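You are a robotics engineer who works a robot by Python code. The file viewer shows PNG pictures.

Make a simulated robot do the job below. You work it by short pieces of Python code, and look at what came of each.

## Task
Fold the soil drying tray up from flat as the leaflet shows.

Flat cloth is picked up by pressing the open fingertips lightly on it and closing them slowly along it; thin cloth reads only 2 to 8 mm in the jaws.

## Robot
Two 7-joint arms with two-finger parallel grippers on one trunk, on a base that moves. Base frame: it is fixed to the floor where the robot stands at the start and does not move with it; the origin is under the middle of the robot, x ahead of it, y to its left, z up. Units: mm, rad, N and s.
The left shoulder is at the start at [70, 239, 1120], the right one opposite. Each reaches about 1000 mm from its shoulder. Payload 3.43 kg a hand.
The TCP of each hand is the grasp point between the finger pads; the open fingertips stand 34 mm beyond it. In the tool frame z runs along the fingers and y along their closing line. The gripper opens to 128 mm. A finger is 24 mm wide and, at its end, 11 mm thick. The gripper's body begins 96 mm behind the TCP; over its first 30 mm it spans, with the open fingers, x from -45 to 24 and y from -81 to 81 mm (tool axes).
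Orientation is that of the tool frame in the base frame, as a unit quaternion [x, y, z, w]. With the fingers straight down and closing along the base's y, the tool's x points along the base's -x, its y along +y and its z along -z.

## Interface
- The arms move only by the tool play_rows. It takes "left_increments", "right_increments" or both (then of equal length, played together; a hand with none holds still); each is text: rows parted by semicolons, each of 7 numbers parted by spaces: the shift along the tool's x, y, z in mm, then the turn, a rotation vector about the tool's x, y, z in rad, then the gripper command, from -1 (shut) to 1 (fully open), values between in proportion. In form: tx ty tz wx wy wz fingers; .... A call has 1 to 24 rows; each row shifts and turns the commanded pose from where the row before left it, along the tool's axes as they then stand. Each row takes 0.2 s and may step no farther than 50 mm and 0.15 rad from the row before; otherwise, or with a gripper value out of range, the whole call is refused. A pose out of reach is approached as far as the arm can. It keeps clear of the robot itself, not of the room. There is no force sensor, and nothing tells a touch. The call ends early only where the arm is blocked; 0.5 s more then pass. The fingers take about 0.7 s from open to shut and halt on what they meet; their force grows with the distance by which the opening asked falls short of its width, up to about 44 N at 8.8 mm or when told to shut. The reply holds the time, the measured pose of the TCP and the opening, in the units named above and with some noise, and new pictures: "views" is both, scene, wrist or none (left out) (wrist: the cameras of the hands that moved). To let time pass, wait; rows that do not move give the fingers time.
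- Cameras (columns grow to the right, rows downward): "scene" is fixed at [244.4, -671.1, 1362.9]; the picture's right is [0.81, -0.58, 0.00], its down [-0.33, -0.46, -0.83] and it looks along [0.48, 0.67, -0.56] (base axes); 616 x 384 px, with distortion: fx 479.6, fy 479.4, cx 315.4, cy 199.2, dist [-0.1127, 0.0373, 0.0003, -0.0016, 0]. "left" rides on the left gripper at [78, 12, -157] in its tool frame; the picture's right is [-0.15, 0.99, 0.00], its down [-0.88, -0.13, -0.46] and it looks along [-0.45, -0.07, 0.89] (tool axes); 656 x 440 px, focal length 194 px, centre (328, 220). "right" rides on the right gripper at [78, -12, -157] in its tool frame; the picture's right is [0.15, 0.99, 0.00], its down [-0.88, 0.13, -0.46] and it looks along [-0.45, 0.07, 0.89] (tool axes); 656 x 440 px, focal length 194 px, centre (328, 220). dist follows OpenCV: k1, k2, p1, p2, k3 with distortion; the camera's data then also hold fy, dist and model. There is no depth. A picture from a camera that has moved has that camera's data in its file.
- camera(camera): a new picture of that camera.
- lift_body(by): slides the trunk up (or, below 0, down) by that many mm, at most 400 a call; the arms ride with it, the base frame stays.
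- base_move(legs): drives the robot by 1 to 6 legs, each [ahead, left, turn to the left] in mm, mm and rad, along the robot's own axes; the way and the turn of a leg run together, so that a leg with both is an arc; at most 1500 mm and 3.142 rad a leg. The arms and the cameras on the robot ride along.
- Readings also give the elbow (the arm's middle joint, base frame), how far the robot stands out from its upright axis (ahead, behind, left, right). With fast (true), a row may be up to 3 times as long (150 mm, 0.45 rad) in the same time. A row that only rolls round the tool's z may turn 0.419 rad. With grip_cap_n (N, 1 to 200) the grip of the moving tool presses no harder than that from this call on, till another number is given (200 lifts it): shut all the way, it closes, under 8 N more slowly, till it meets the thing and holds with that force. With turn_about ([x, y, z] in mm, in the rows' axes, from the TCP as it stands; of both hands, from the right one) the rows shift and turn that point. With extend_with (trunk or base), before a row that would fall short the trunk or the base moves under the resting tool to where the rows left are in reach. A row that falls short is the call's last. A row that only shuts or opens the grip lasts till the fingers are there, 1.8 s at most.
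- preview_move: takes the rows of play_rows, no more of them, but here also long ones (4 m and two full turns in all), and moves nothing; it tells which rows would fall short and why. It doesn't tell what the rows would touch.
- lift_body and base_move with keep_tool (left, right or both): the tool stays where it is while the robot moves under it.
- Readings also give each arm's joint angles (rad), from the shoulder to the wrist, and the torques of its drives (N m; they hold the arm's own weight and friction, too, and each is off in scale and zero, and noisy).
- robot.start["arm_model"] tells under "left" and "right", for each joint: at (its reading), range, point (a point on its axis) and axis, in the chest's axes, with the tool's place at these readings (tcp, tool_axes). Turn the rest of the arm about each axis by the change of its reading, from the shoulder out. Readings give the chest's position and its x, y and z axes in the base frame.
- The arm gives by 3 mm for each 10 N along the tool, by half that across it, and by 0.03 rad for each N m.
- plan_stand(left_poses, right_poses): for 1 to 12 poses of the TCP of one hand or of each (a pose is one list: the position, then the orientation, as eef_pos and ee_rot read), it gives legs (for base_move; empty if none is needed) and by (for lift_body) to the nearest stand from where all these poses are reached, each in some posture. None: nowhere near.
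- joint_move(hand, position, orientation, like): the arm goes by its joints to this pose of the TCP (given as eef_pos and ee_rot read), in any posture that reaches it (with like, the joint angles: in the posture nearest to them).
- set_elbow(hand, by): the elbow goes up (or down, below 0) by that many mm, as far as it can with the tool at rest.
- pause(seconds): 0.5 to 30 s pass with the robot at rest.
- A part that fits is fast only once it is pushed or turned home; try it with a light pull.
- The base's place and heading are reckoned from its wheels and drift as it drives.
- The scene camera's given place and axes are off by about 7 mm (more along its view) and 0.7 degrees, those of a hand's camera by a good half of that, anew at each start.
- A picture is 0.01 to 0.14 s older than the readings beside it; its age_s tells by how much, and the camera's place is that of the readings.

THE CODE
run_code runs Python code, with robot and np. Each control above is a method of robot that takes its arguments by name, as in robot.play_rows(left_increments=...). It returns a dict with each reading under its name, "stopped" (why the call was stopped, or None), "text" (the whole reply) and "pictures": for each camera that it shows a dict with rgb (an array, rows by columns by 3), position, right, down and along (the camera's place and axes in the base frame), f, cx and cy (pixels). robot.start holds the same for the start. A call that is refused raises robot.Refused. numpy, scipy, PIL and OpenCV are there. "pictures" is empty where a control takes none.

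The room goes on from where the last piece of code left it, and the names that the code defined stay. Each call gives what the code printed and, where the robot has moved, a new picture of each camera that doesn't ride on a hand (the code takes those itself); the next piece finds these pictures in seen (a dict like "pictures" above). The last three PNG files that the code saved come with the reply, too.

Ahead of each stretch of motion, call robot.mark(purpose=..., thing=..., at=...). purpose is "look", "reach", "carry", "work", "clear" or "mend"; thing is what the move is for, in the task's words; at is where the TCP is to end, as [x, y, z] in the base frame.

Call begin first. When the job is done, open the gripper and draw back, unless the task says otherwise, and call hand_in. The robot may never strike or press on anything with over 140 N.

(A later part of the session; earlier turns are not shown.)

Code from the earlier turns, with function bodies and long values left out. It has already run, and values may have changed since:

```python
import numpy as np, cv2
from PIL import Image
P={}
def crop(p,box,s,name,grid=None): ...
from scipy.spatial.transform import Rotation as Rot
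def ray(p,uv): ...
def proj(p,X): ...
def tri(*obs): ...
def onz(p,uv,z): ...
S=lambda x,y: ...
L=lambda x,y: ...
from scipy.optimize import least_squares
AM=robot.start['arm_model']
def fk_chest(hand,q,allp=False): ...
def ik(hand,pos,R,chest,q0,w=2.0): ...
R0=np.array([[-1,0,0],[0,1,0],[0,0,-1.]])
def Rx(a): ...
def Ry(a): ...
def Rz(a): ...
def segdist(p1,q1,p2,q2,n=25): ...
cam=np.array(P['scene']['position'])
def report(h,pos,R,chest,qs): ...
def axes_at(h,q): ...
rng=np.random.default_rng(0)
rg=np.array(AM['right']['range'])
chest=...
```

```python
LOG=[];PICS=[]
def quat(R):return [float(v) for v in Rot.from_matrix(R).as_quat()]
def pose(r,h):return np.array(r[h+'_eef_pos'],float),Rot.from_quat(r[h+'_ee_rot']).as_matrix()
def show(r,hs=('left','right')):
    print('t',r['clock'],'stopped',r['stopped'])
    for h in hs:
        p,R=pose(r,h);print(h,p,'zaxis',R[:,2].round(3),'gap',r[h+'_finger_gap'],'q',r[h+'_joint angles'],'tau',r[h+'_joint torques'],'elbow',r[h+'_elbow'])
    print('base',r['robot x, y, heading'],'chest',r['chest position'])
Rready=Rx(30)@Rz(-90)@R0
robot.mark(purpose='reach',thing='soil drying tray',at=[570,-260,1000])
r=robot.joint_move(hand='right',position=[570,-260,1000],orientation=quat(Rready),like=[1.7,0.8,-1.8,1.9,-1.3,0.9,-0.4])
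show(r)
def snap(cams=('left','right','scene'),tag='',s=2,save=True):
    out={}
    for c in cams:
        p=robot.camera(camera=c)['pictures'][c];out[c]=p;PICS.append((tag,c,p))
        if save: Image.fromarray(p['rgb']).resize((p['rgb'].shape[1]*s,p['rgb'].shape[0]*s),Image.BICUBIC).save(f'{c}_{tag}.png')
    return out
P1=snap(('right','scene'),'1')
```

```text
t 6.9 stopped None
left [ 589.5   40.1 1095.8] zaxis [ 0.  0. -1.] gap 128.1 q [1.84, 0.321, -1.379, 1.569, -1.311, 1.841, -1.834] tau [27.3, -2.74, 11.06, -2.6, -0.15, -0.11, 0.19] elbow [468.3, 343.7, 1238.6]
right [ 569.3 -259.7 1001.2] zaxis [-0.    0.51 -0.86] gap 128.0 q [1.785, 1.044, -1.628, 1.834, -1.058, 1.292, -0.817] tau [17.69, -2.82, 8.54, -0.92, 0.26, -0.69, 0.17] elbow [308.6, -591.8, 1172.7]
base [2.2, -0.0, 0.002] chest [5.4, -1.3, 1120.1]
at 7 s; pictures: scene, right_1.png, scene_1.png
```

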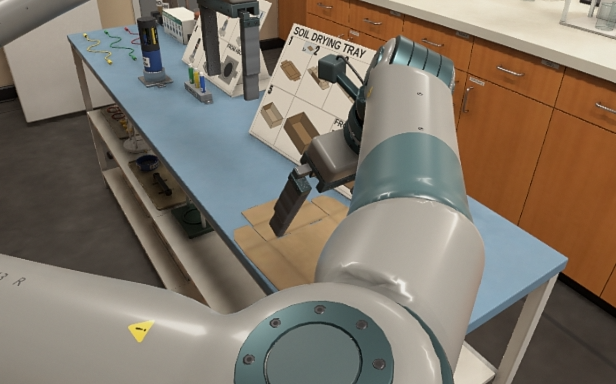

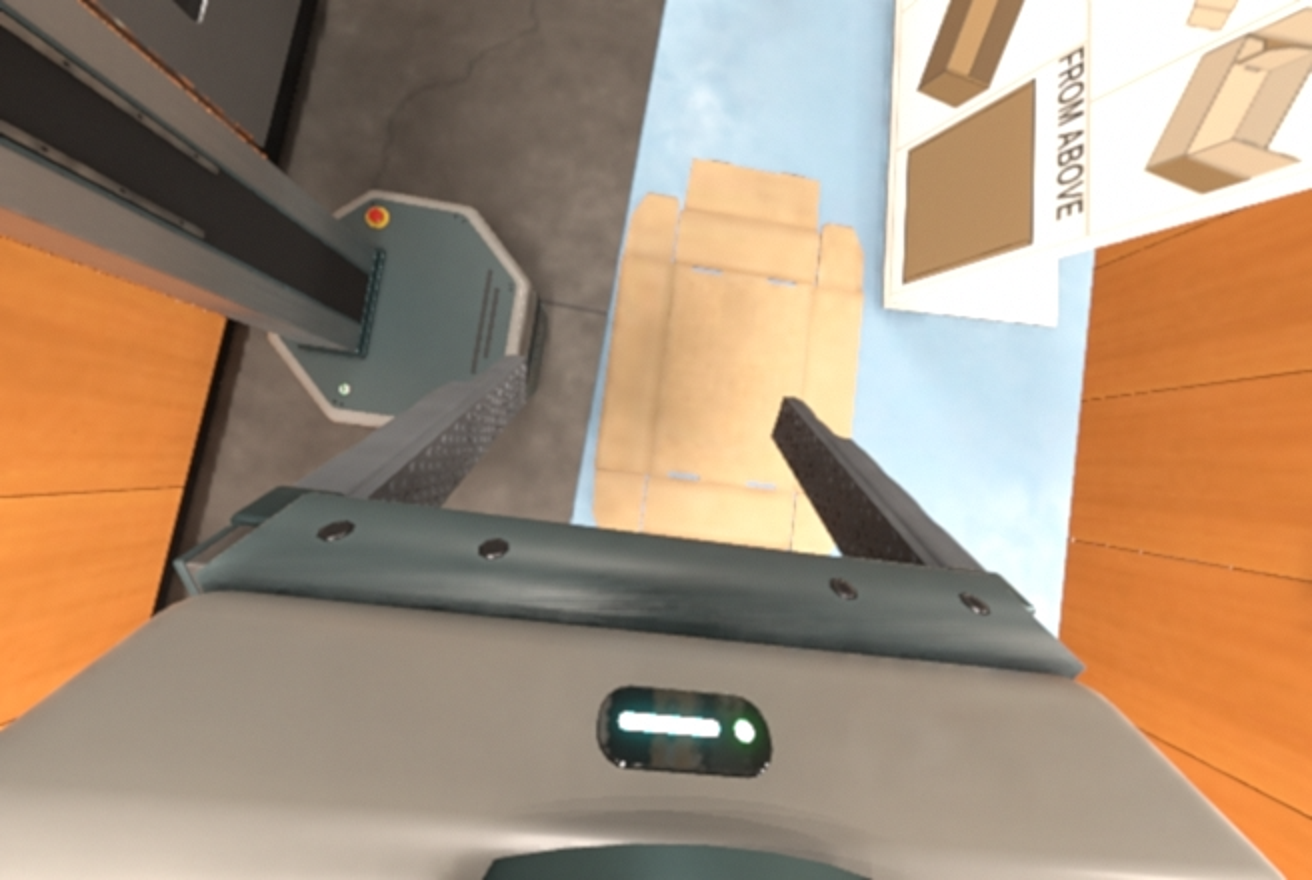

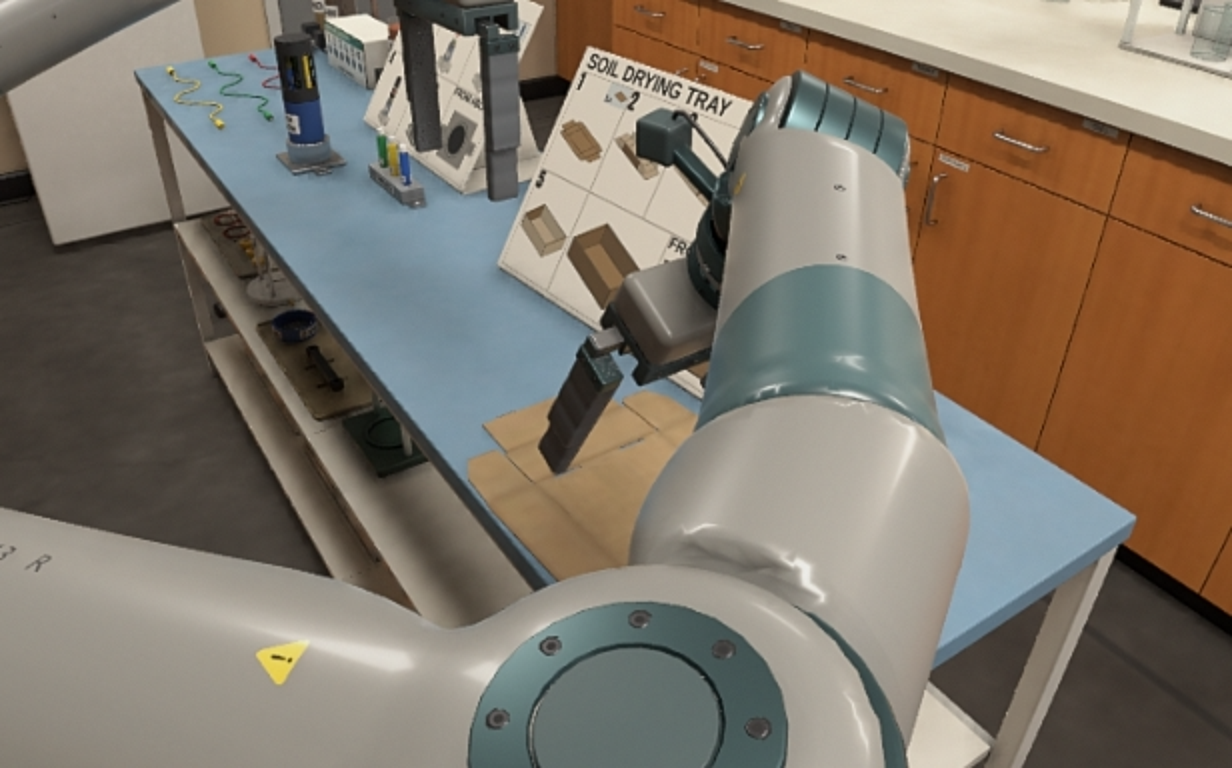

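```python
crop(P1['scene'],(240,15,390,165),8,'a.png',20)
crop(P1['right'],(280,65,450,285),6,'b.png',20)
crop(P1['right'],(430,0,656,170),6,'c.png',20)
```

```text
at 7 s; pictures: a.png, b.png, c.png
```

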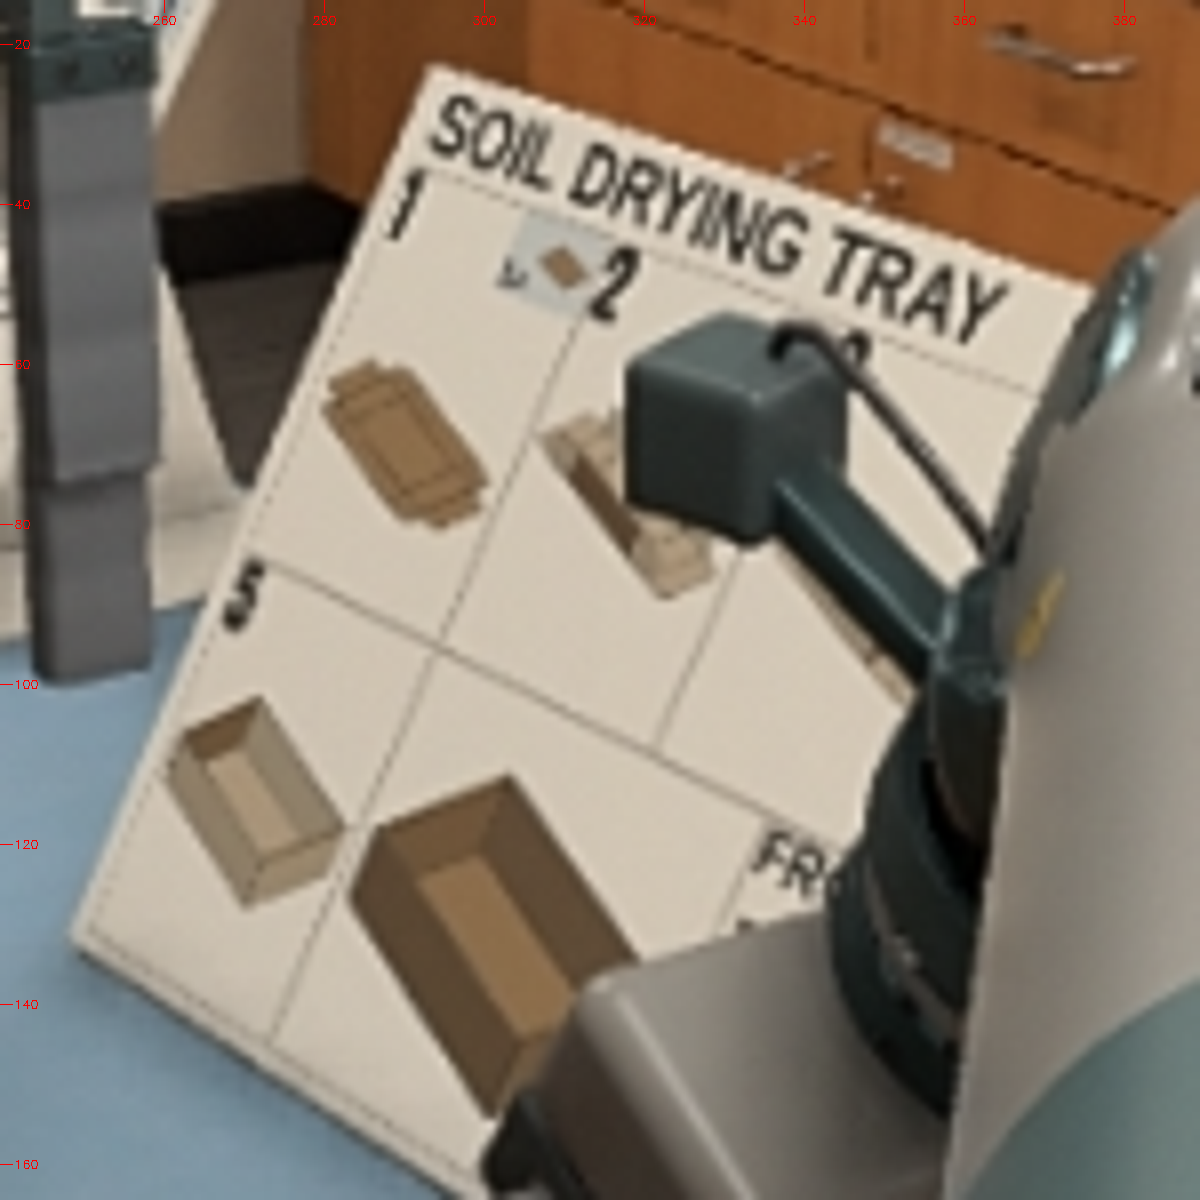

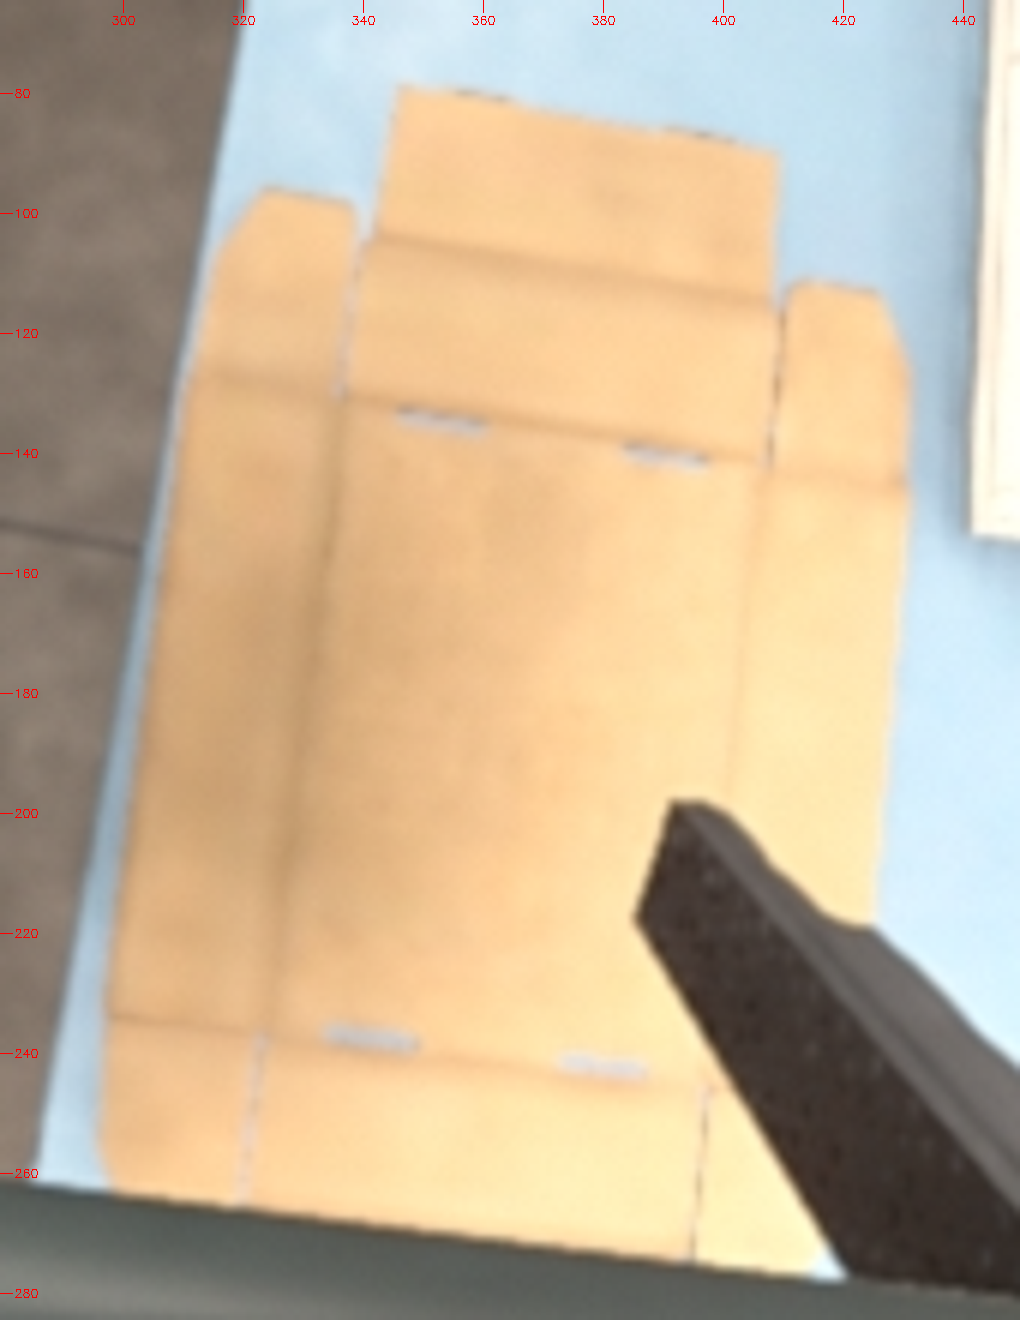

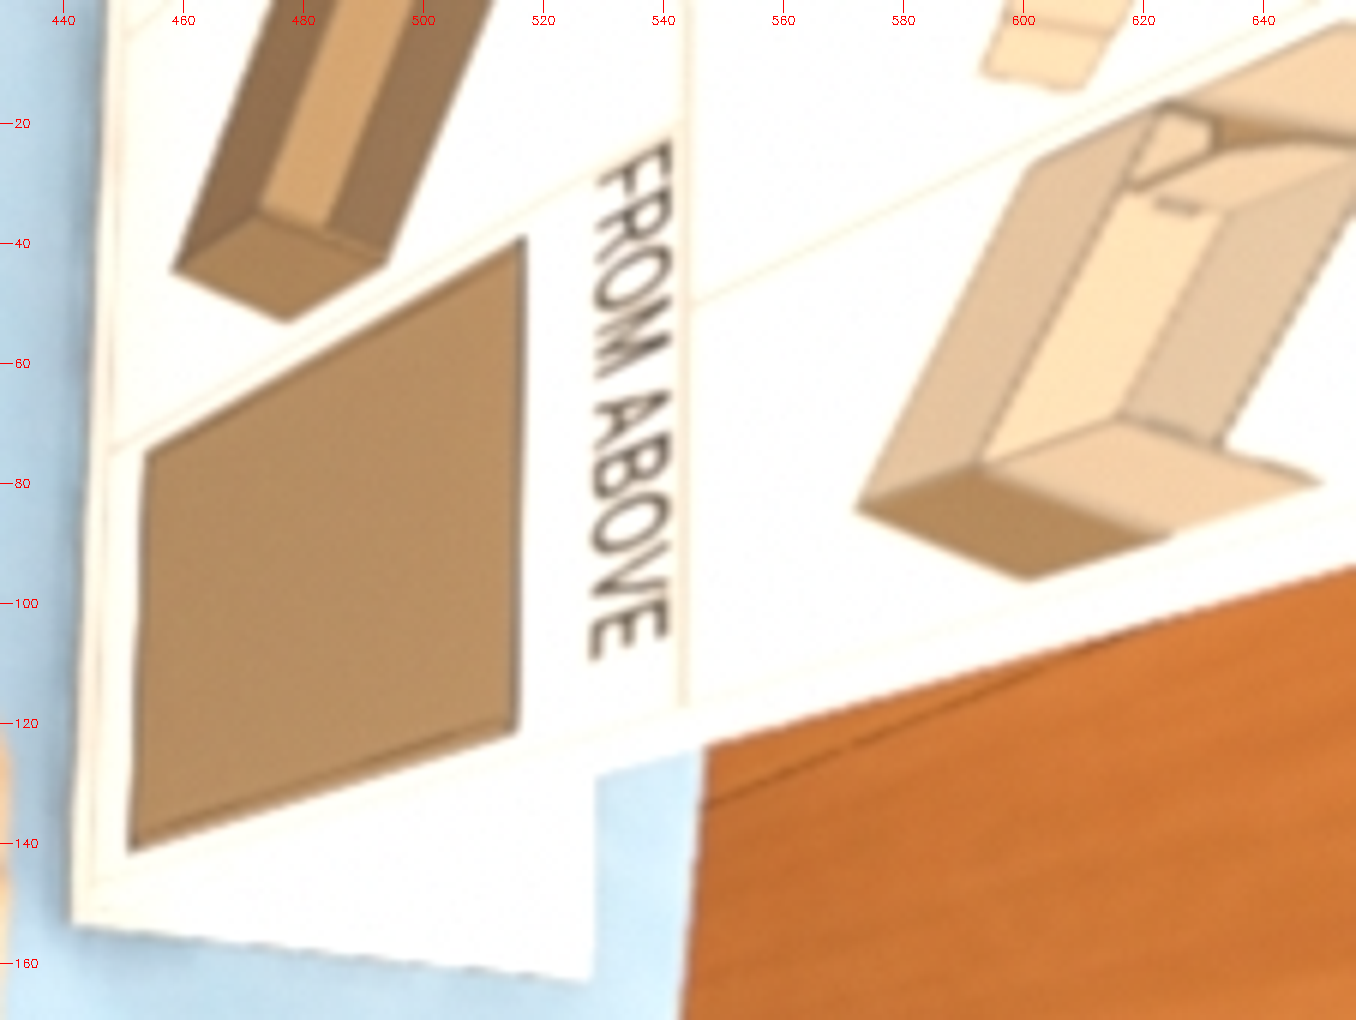

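```python
robot.mark(purpose='reach',thing='soil drying tray',at=[670,-110,1096])
r=robot.base_move(legs=[[80,-150,0]])
show(r)
P2=snap(('left','right'),'2')
P2['scene']=r['pictures']['scene']
```

```text
t 9.1 stopped None
left [ 668.  -108.5 1096.8] zaxis [ 0.  0. -1.] gap 128.1 q [1.84, 0.323, -1.379, 1.571, -1.311, 1.841, -1.833] tau [27.65, -3.12, 10.79, -2.85, -0.14, -0.15, 0.21] elbow [549.0, 196.7, 1234.5]
right [ 648.1 -409.   999.8] zaxis [-0.    0.5  -0.86] gap 128.0 q [1.787, 1.044, -1.628, 1.838, -1.061, 1.293, -0.813] tau [17.66, -2.57, 8.41, -1.2, 0.25, -0.62, 0.06] elbow [388.6, -745.3, 1169.5]
base [83.0, -146.6, -0.002] chest [83.9, -151.4, 1119.6]
at 9 s; pictures: scene, left_2.png, right_2.png
```

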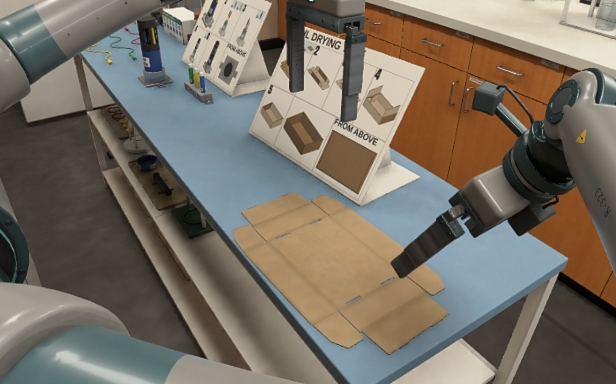

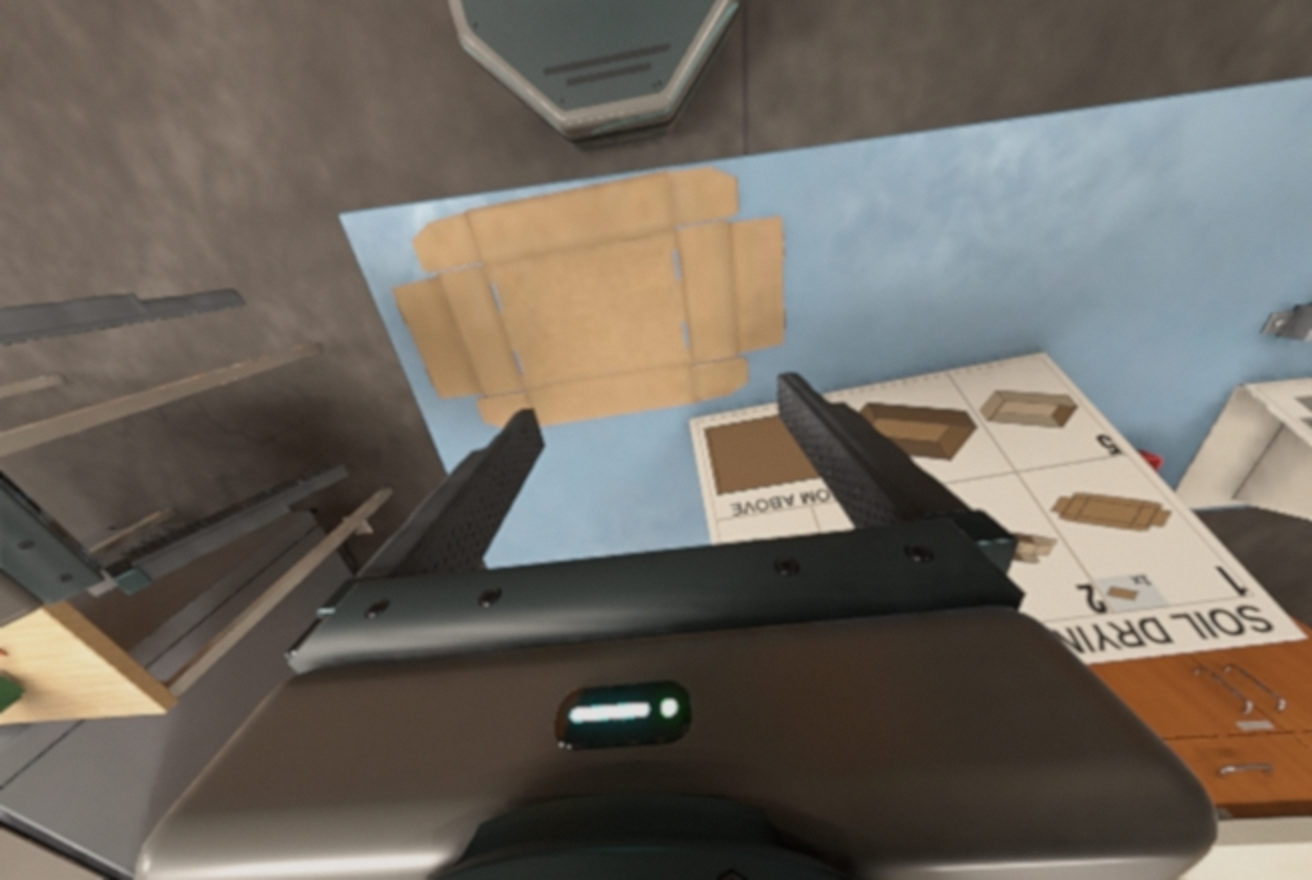

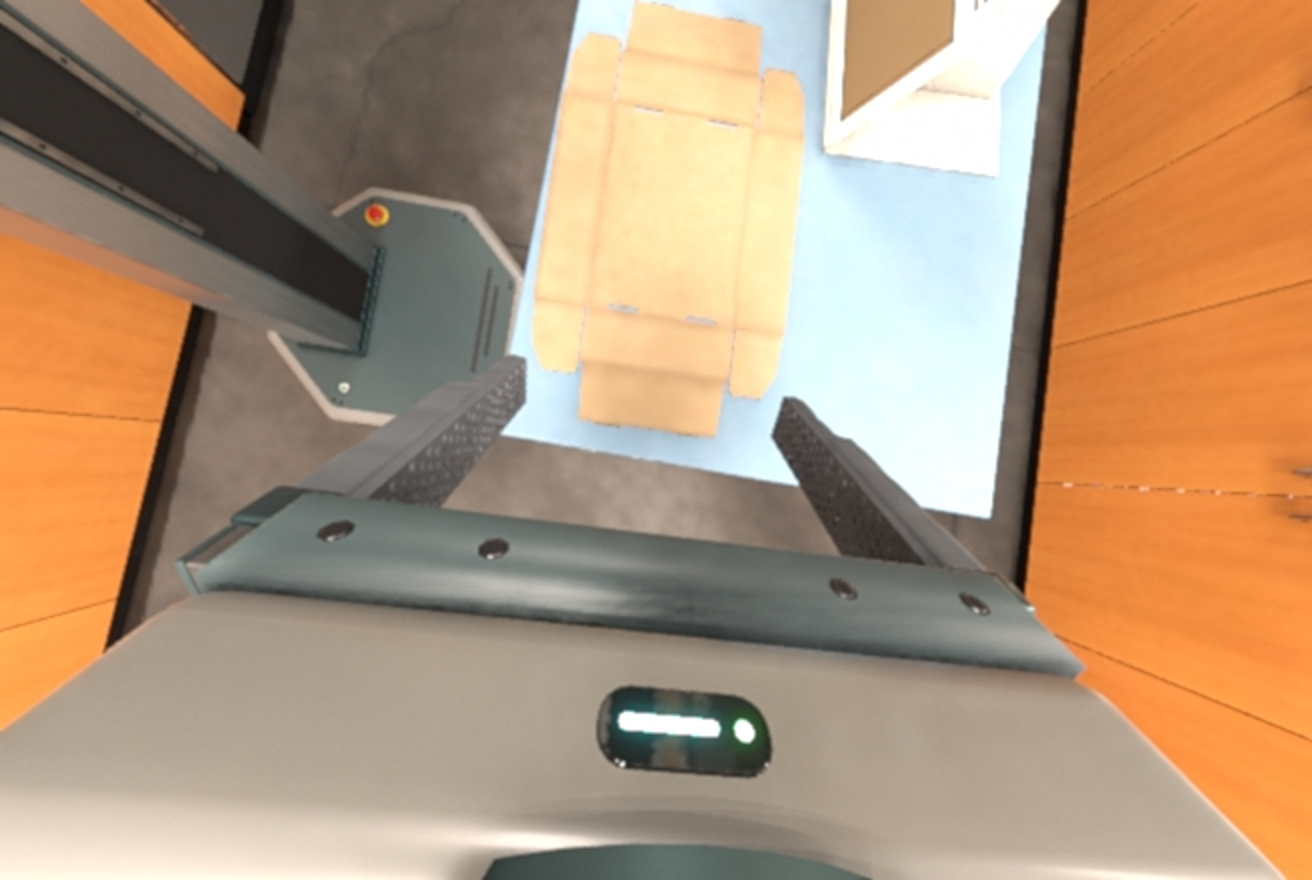

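```python
crop(P2['left'],(185,75,415,235),6,'a.png',20)
crop(P2['right'],(240,0,420,230),6,'b.png',20)
crop(P2['scene'],(220,180,460,370),6,'c.png',20)
```

```text
at 9 s; pictures: a.png, b.png, c.png
```

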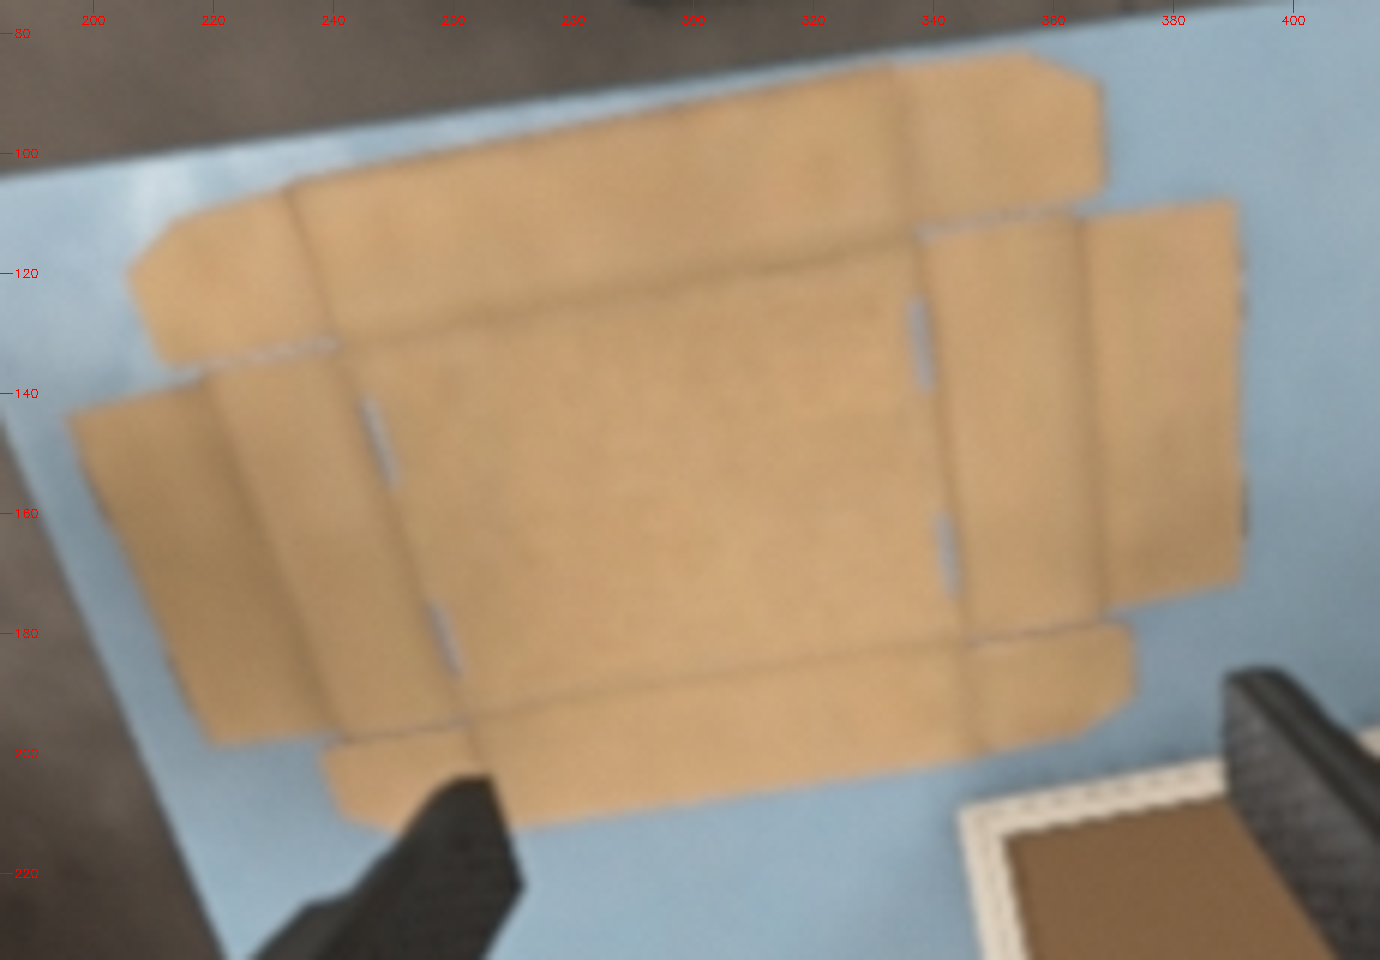

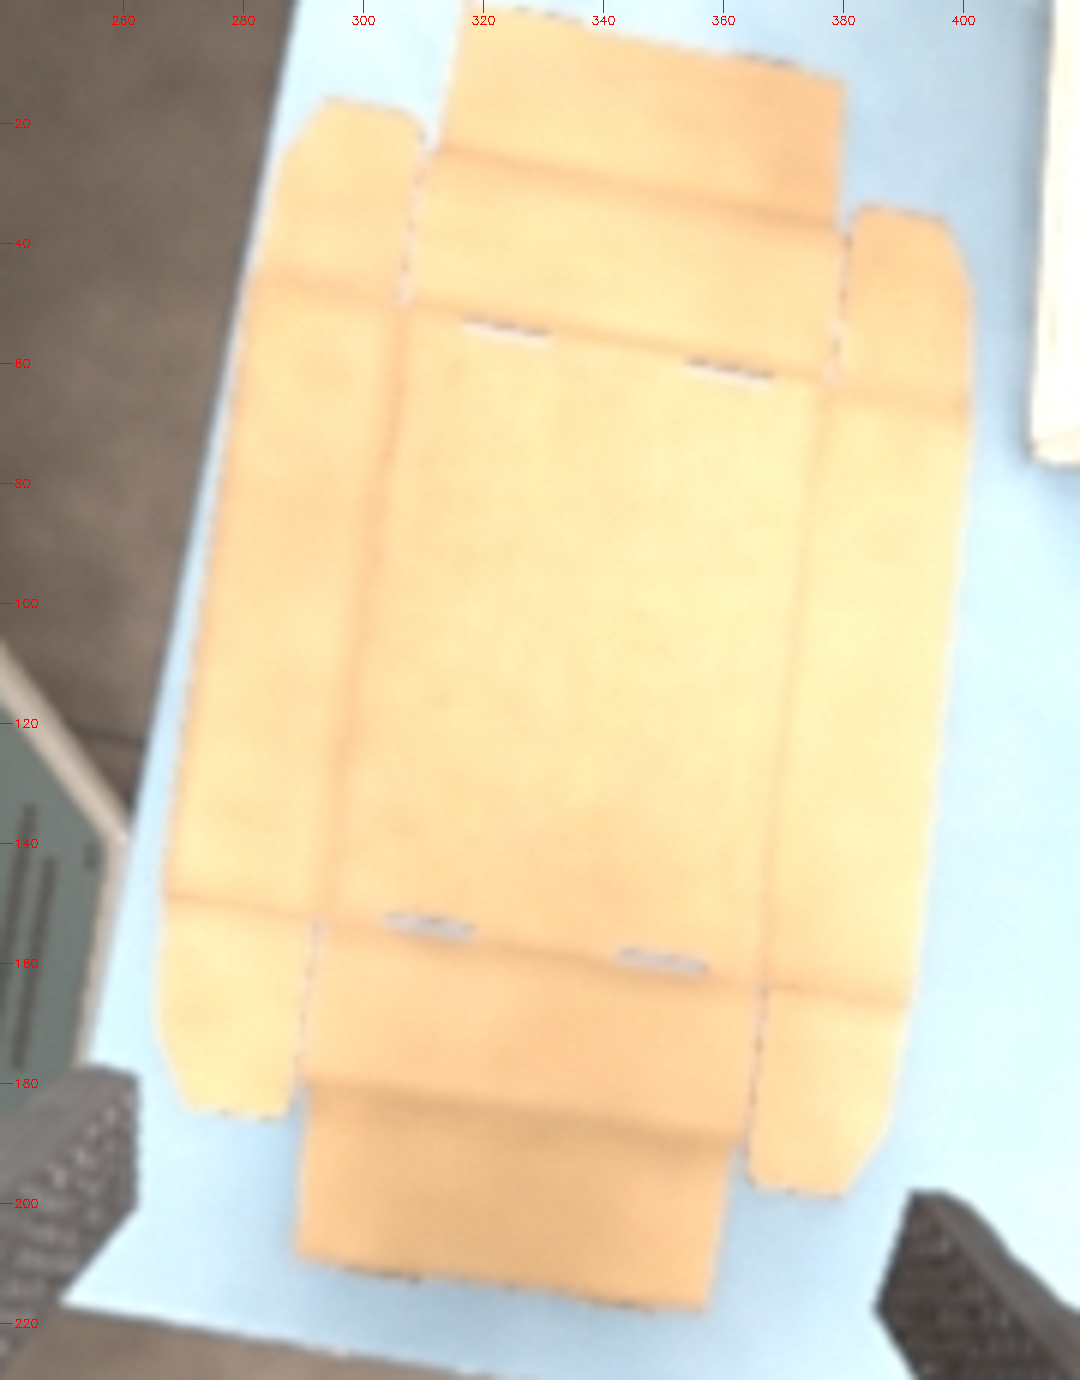

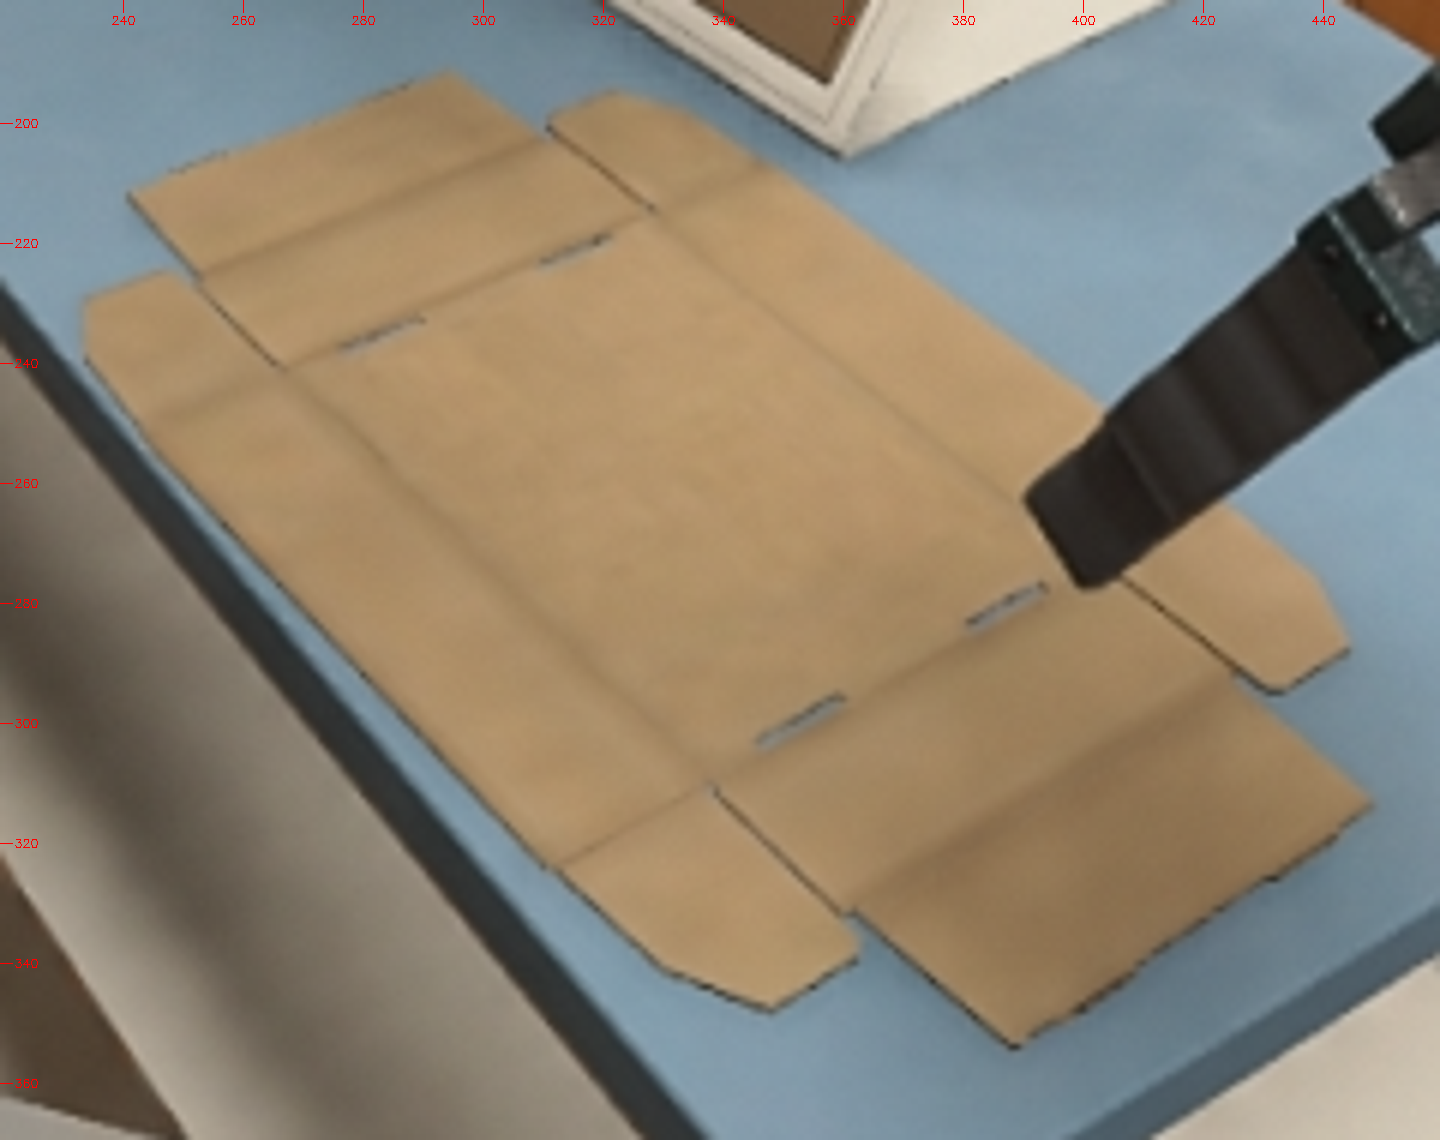

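```python
def cv_(box,d,s=6): return {k:(box[0]+x/s-0.5,box[1]+y/s-0.5) for k,(x,y) in d.items()}
OBS=[]
OBS.append(('left',P2['left'],1,cv_((185,75),dict(iRN=(66,415),iRF=(213,746),iLN=(1237,197),iLF=(1241,578),bRN=(338,345),bRF=(468,721),bLN=(917,236),bLF=(966,644),wRN=(286,187),wLN=(893,63),wLF=(986,755),eRN=(126,272),eLN=(1103,85),eLF=(1137,692),eRF=(345,818),sRN=(381,441),sRF=(446,638),sLN=(920,343),sLF=(947,556),leaf=(959,808)))))
OBS.append(('right',P2['right'],1,cv_((240,0),dict(iRN=(295,1255),iRF=(708,1313),iLF=(846,80),bRN=(318,919),bRF=(764,985),bLN=(405,305),bLF=(831,388),wRN=(163,893),wRF=(912,1005),wLN=(252,280),wLF=(972,410),eRN=(187,1108),eRF=(846,1198),eLN=(326,96),eLF=(945,216),sRN=(431,926),sRF=(662,962),sLN=(506,332),sLF=(730,374),tRN=(60,1302),leaf=(1032,458)))))
OBS.append(('right',P1['right'],0,cv_((280,65),dict(iLN=(398,84),iLF=(780,152),bLN=(341,400),bLF=(770,468),bRN=(262,1036),bRF=(707,1086),wRN=(105,1015),wLN=(186,375),wLF=(910,486),eLN=(264,185),eLF=(880,290),sLN=(442,421),sLF=(666,456),sRN=(372,1039),sRF=(602,1066),leaf=(972,533)))))
OBS.append(('scene',P2['scene'],1,cv_((220,180),dict(iRN=(1013,1047),iRF=(1374,803),iLN=(127,194),iLF=(448,70),bRN=(711,786),bRF=(1101,560),bLN=(284,370),bLF=(657,212),wRN=(552,868),wRF=(1219,495),wLN=(147,425),wLF=(768,160),eRN=(772,1010),eRF=(1350,648),eLN=(83,300),eLF=(620,89),sRN=(802,721),sRF=(1008,605),sLN=(381,334),sLF=(575,250),leaf=(845,158)))))
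OBS.append(('left',P['left'],0,cv_((140,120),dict(iRN=(80,408),iRF=(243,680),bRN=(322,353),bRF=(470,660),bLN=(824,260),bLF=(918,598),iLN=(1108,235),iLF=(1158,542),wRN=(256,222),eLN=(974,143),eRN=(121,292),sRN=(364,428),sRF=(444,594),sLN=(841,350),sLF=(890,523),leaf=(925,735)))))
OBS[0][3]['tRN']=(169.5,106.5);OBS[4][3]['tRN']=(126,157)
FT={'left':cv_((185,75),{(12,-64,34):(490,775),(-12,-64,34):(524,886),(12,64,34):(1225,676),(-12,64,34):(1228,790)}),
    'right':cv_((240,0),{(12,-64,34):(137,1076),(-12,-64,34):(137,1207),(12,64,34):(910,1191),(-12,64,34):(874,1309)})}
def camR(p):return np.array([p['right'],p['down'],p['along']]).T
# nominal mounts in the tool frame
MOUNT={}
for h,sy in (('left',1),('right',-1)):
    al=np.array([-78,-12*sy,157-3.0]);
    pp,RR=pose(r,h);MOUNT[h]=(np.array([78,12*sy,-157.]),RR.T@camR(P2[h]))
    print(h,RR.T@(P2[h]['position']-pp),'\n',MOUNT[h][1].T.round(4))
def corr(p,e,odo=None):
    q=dict(p);R=camR(p);pos=np.array(p['position'])+R@e[:3];R=R@Rot.from_rotvec(e[3:6]).as_matrix()
    if odo is not None:
        Q=Rot.from_rotvec([0,0,odo[2]]).as_matrix();c=np.array([600,-170,0.]);pos=Q@(pos-c)+c+np.array([odo[0],odo[1],0]);R=Q@R
    q.update(position=pos,right=R[:,0],down=R[:,1],along=R[:,2]);return q
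def toolcam(h,e):
    t,R=MOUNT[h];return corr(dict(position=t,right=R[:,0],down=R[:,1],along=R[:,2],f=193.5,cx=328.,cy=220.),e)
for h in FT:
    print(h,proj(toolcam(h,np.zeros(6)),list(FT[h].keys()))-np.array(list(FT[h].values())))
names=sorted({k for o in OBS for k in o[3]})
X0=np.array([tri(*[(o[1],o[3][k]) for o in OBS if k in o[3]])[0] for k in names])
ci={'left':0,'right':1,'scene':2}
def res(x):
    E=x[:18].reshape(3,6);odo=x[18:21];pc=x[21:23];PE=x[23:23+6*len(OBS)].reshape(-1,6);X=x[23+6*len(OBS):].reshape(-1,3);out=[]
    for j,(c,p,after,d) in enumerate(OBS):
        q=corr(p,E[ci[c]]+PE[j],None if after else odo)
        if c!='scene': q['cx']=q['cx']+pc[0];q['cy']=q['cy']+pc[1]
        ks=list(d);out.append(((proj(q,X[[names.index(k) for k in ks]])-np.array([d[k] for k in ks]))/0.4).ravel())
        out.append(PE[j]/np.array([.4,.4,.4,.0015,.0015,.0015]))
    for h in FT:
        q=toolcam(h,E[ci[h]]);q['cx']+=pc[0];q['cy']+=pc[1]
        out.append(((proj(q,list(FT[h].keys()))-np.array(list(FT[h].values())))/0.7).ravel())
    out+= [E[0]/np.array([2.5]*3+[.005]*3),E[1]/np.array([2.5]*3+[.005]*3),E[2]/np.array([5,5,9]+[.009]*3),odo/np.array([3,3,.004]),(pc+0.25)/0.3]
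    zb=X[[names.index(k) for k in names if k[0] in 'bs'],2];out.append((zb-zb.mean())/0.2)
    return np.concatenate(out)
s=least_squares(res,np.r_[np.zeros(23+6*len(OBS)),X0.ravel()],x_scale='jac')
E=s.x[:18].reshape(3,6);print(E[:,:3],np.degrees(E[:,3:]),s.x[18:23],'rms',np.sqrt(np.mean(s.fun**2)))
XB=dict(zip(names,s.x[23+6*len(OBS):].reshape(-1,3)))
for k in names:print(k,XB[k])
```

```text
left [  76.3   11.8 -158. ] 
 [[-0.15  0.99 -0.  ]
 [-0.88 -0.13 -0.45]
 [-0.45 -0.06  0.89]]
right [  78.29  -10.55 -157.46] 
 [[ 0.15  0.99  0.  ]
 [-0.88  0.13 -0.45]
 [-0.45  0.07  0.89]]
left [[-0.36 -1.03]
 [ 0.23  0.33]
 [-0.8  -1.8 ]
 [-1.13  0.75]]
right [[ 5.45  6.4 ]
 [ 5.28  6.14]
 [-1.32  4.57]
 [-1.58  4.76]]
[[-0.21 -0.68 -0.03]
 [ 1.95  3.98  9.36]
 [ 1.    2.99 -5.09]] [[ 0.06 -0.18  0.08]
 [-0.11 -0.05 -0.08]
 [-0.37  0.94 -0.58]] [ 0.05  1.47  0.   -0.25 -0.27] rms 0.6850797616919759
bLF [724.74 -74.44 798.03]
bLN [579.41 -75.49 798.1 ]
bRF [ 726.72 -281.69  798.07]
bRN [ 582.25 -284.09  798.07]
eLF [756.05  -7.85 798.87]
eLN [545.21  -9.65 799.01]
eRF [ 761.9  -347.26  795.95]
eRN [ 549.5  -350.    797.89]
iLF [715.42  35.17 797.94]
iLN [584.56  33.79 798.17]
iRF [ 721.85 -390.72  796.48]
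iRN [ 589.94 -391.84  797.53]
leaf [796.41 -85.79 797.94]
sLF [689.24 -76.96 798.1 ]
sLN [613.41 -77.84 798.13]
sRF [ 692.11 -279.64  798.07]
sRN [ 616.38 -280.46  798.09]
tRN [ 515.8  -416.2   792.85]
wLF [774.36 -71.46 796.41]
wLN [529.97 -77.39 800.11]
wRF [ 777.47 -280.26  795.89]
wRN [ 532.38 -283.99  799.05]
at 9 s; pictures: none, as the robot has not moved
```

```python
from scipy.spatial.transform import Slerp
CMD={}
for h in ('left','right'):
    p,R=pose(r,h);CMD[h]=[p,R,128.]
def g2c(g):return float(np.clip(g/64-1,-1,1))
def rows_from(h,seq):
    p,R,g=CMD[h];out=[]
    for (p2,R2,g2) in seq:
        t=R.T@(np.array(p2)-p);w=Rot.from_matrix(R.T@R2).as_rotvec()
        out.append(' '.join(f'{v:.3f}' for v in t)+' '+' '.join(f'{v:.5f}' for v in w)+f' {g2c(g2):.4f}')
        p,R=np.array(p2,float),R2
    return out
def line(a,b,n=None,v=35,w=0.11,ease=True,gspan=(0,1)):
    (p0,Ra,g0),(p1,Rb,g1)=a,b;p0=np.array(p0,float);p1=np.array(p1,float)
    rv=Rot.from_matrix(Rb@Ra.T).as_rotvec()
    if n is None:n=int(max(1,np.ceil(np.linalg.norm(p1-p0)/v),np.ceil(np.linalg.norm(rv)/w)))
    out=[]
    for i in range(1,n+1):
        s=i/n
        if ease and n>3:s=0.5*s+0.5*(3*s*s-2*s**3)
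        sg=np.clip((i/n-gspan[0])/(gspan[1]-gspan[0]),0,1)
        out.append((p0+(p1-p0)*s,Rot.from_rotvec(rv*s).as_matrix()@Ra,g0+(g1-g0)*sg))
    return out
def play(left=None,right=None,preview=False,**kw):
    seqs={h:list(s) for h,s in (('left',left),('right',right)) if s}
    n=max(len(s) for s in seqs.values())
    for h in seqs: seqs[h]+= [seqs[h][-1]]*(n-len(seqs[h]))
    rows={h:rows_from(h,s) for h,s in seqs.items()}
    if preview:
        print(robot.preview_move(**{h+'_increments':';'.join(rows[h][:24]) for h in rows})['text']);return
    for i in range(0,n,24):
        rr=robot.play_rows(**{h+'_increments':';'.join(rows[h][i:i+24]) for h in rows},**kw)
        for h in seqs:
            a=seqs[h][min(i+24,n)-1];CMD[h]=[np.array(a[0],float),a[1],a[2]]
        LOG.append(rr)
        if rr['stopped']: print('STOPPED',rr['text']);break
    for h in seqs:
        p,R=pose(rr,h);print(h,'t',rr['clock'],'pos',p,'err',p-CMD[h][0],'rot err deg',np.degrees(Rot.from_matrix(R@CMD[h][1].T).as_rotvec()),'gap',rr[h+'_finger_gap'],'/',round(CMD[h][2],1),'\n   q',rr[h+'_joint angles'],'tau',rr[h+'_joint torques'])
    return rr
C=np.array([653.2,-178.9,796.5]);YAW=0.67
def W(v):return C+Rz(YAW)@np.array(v,float)
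RL=Rz(YAW+90)@R0
tgt=(W([-65,0,34+45]),RL,128)
seq=line(CMD['left'],tgt)
print(len(seq));play(left=seq,preview=True)
robot.mark(purpose='reach',thing='near long wall of the tray',at=[float(v) for v in W([-65,0,34])])
r=play(left=seq)
P3=snap(('left','right'),'3')
```

```text
15
every row is in reach
left t 13.5 pos [ 589.  -179.6  876.3] err [0.8  0.06 0.8 ] rot err deg [0.32 0.   0.14] gap 128.1 / 128.0 
   q [1.66, 0.232, -1.693, 1.876, -1.522, 1.452, 0.079] tau [26.24, -2.42, 11.98, -1.02, -0.08, -0.18, 0.18]
at 13 s; pictures: scene, left_3.png, right_3.png
```

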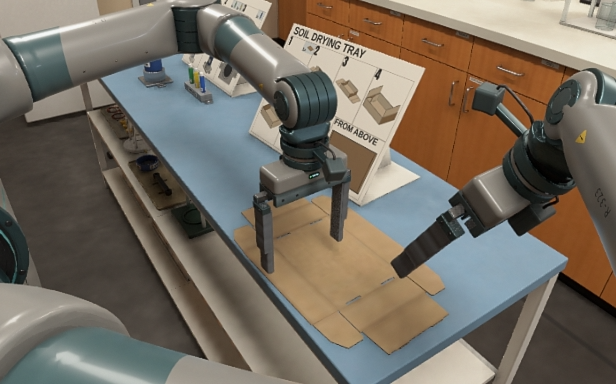

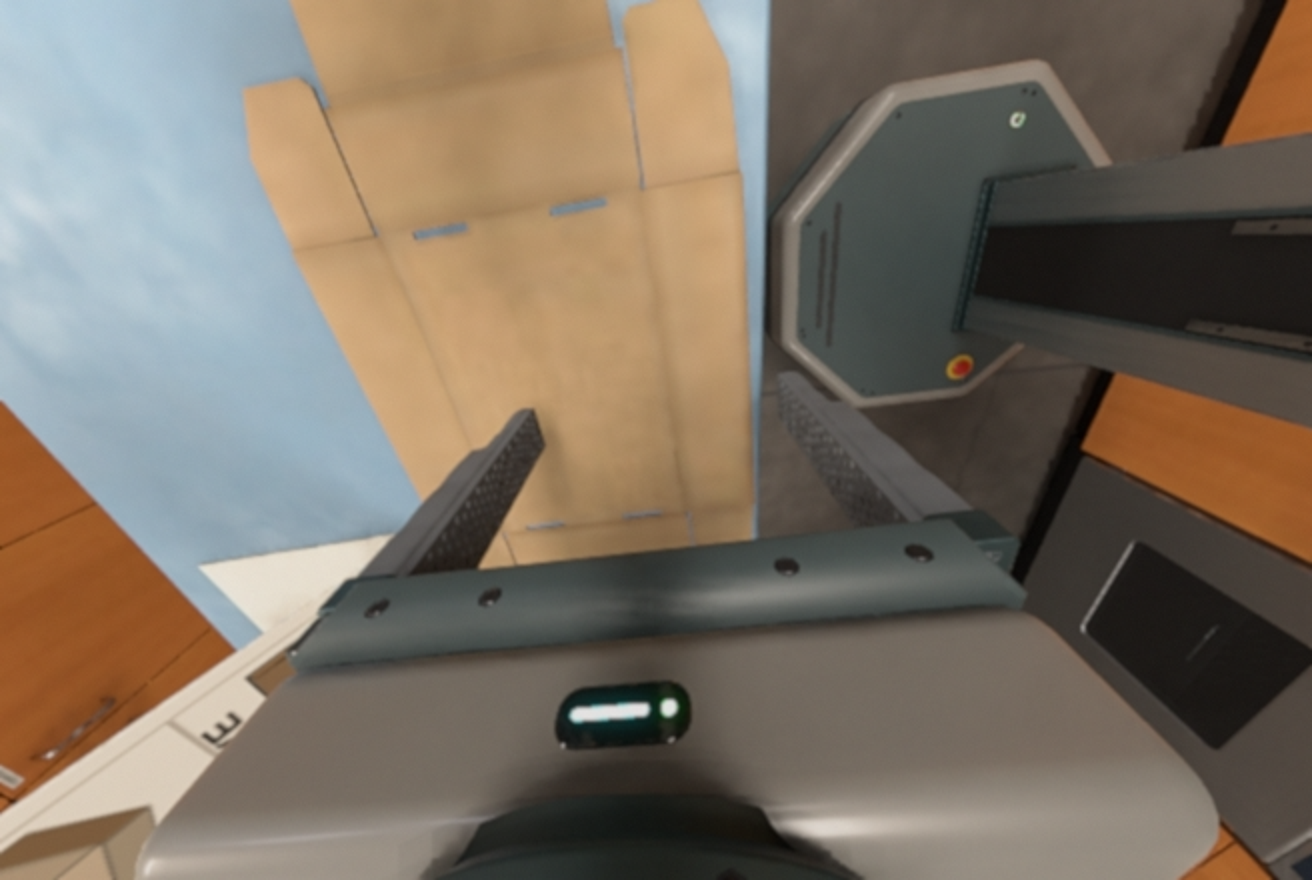

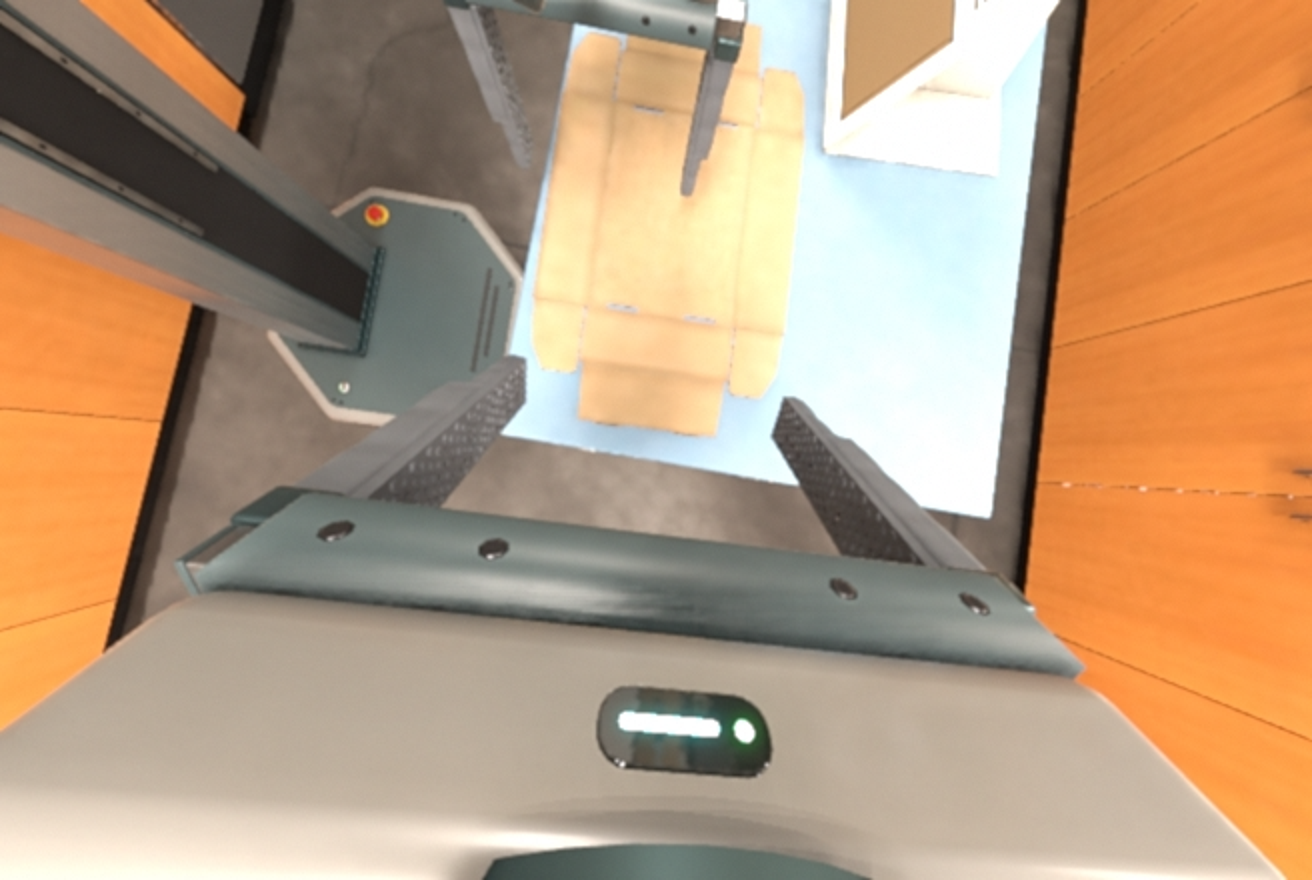

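```python
def avgpic(c,n=6):
    ps=[robot.camera(camera=c)['pictures'][c] for i in range(n)]
    p=dict(ps[0]);p['rgb']=np.mean([q['rgb'] for q in ps],0).round().astype(np.uint8)
    p['position']=np.mean([q['position'] for q in ps],0)
    R=Rot.from_matrix([camR(q) for q in ps]).mean().as_matrix();p['right'],p['down'],p['along']=R.T
    p['sd']=np.std([q['position'] for q in ps],0)
    return p
rr=robot.camera(camera='left');print(rr.keys())
A3={c:avgpic(c) for c in ('left','right','scene')}
print(A3['left']['position'],A3['left']['sd'],A3['right']['position'],A3['right']['sd'])
print(camR(A3['left']).T@CMD['left'][1], CMD['left'][1].T@(A3['left']['position']-CMD['left'][0]))
crop(A3['left'],(110,0,400,290),4,'a.png',20)
crop(A3['scene'],(220,180,460,370),6,'c.png',20)
crop(A3['right'],(220,0,420,130),6,'b.png',20)
```

```text
dict_keys(['stopped', 'text', 'taken', 'pictures'])
[ 578.3 -257.1 1035.3] [0. 0. 0.] [ 638.1 -420.7 1174.9] [0. 0. 0.]
[[-0.14  0.99  0.  ]
 [-0.88 -0.13 -0.46]
 [-0.45 -0.07  0.89]] [  77.32   10.81 -159.8 ]
at 13 s; pictures: a.png, c.png, b.png
```

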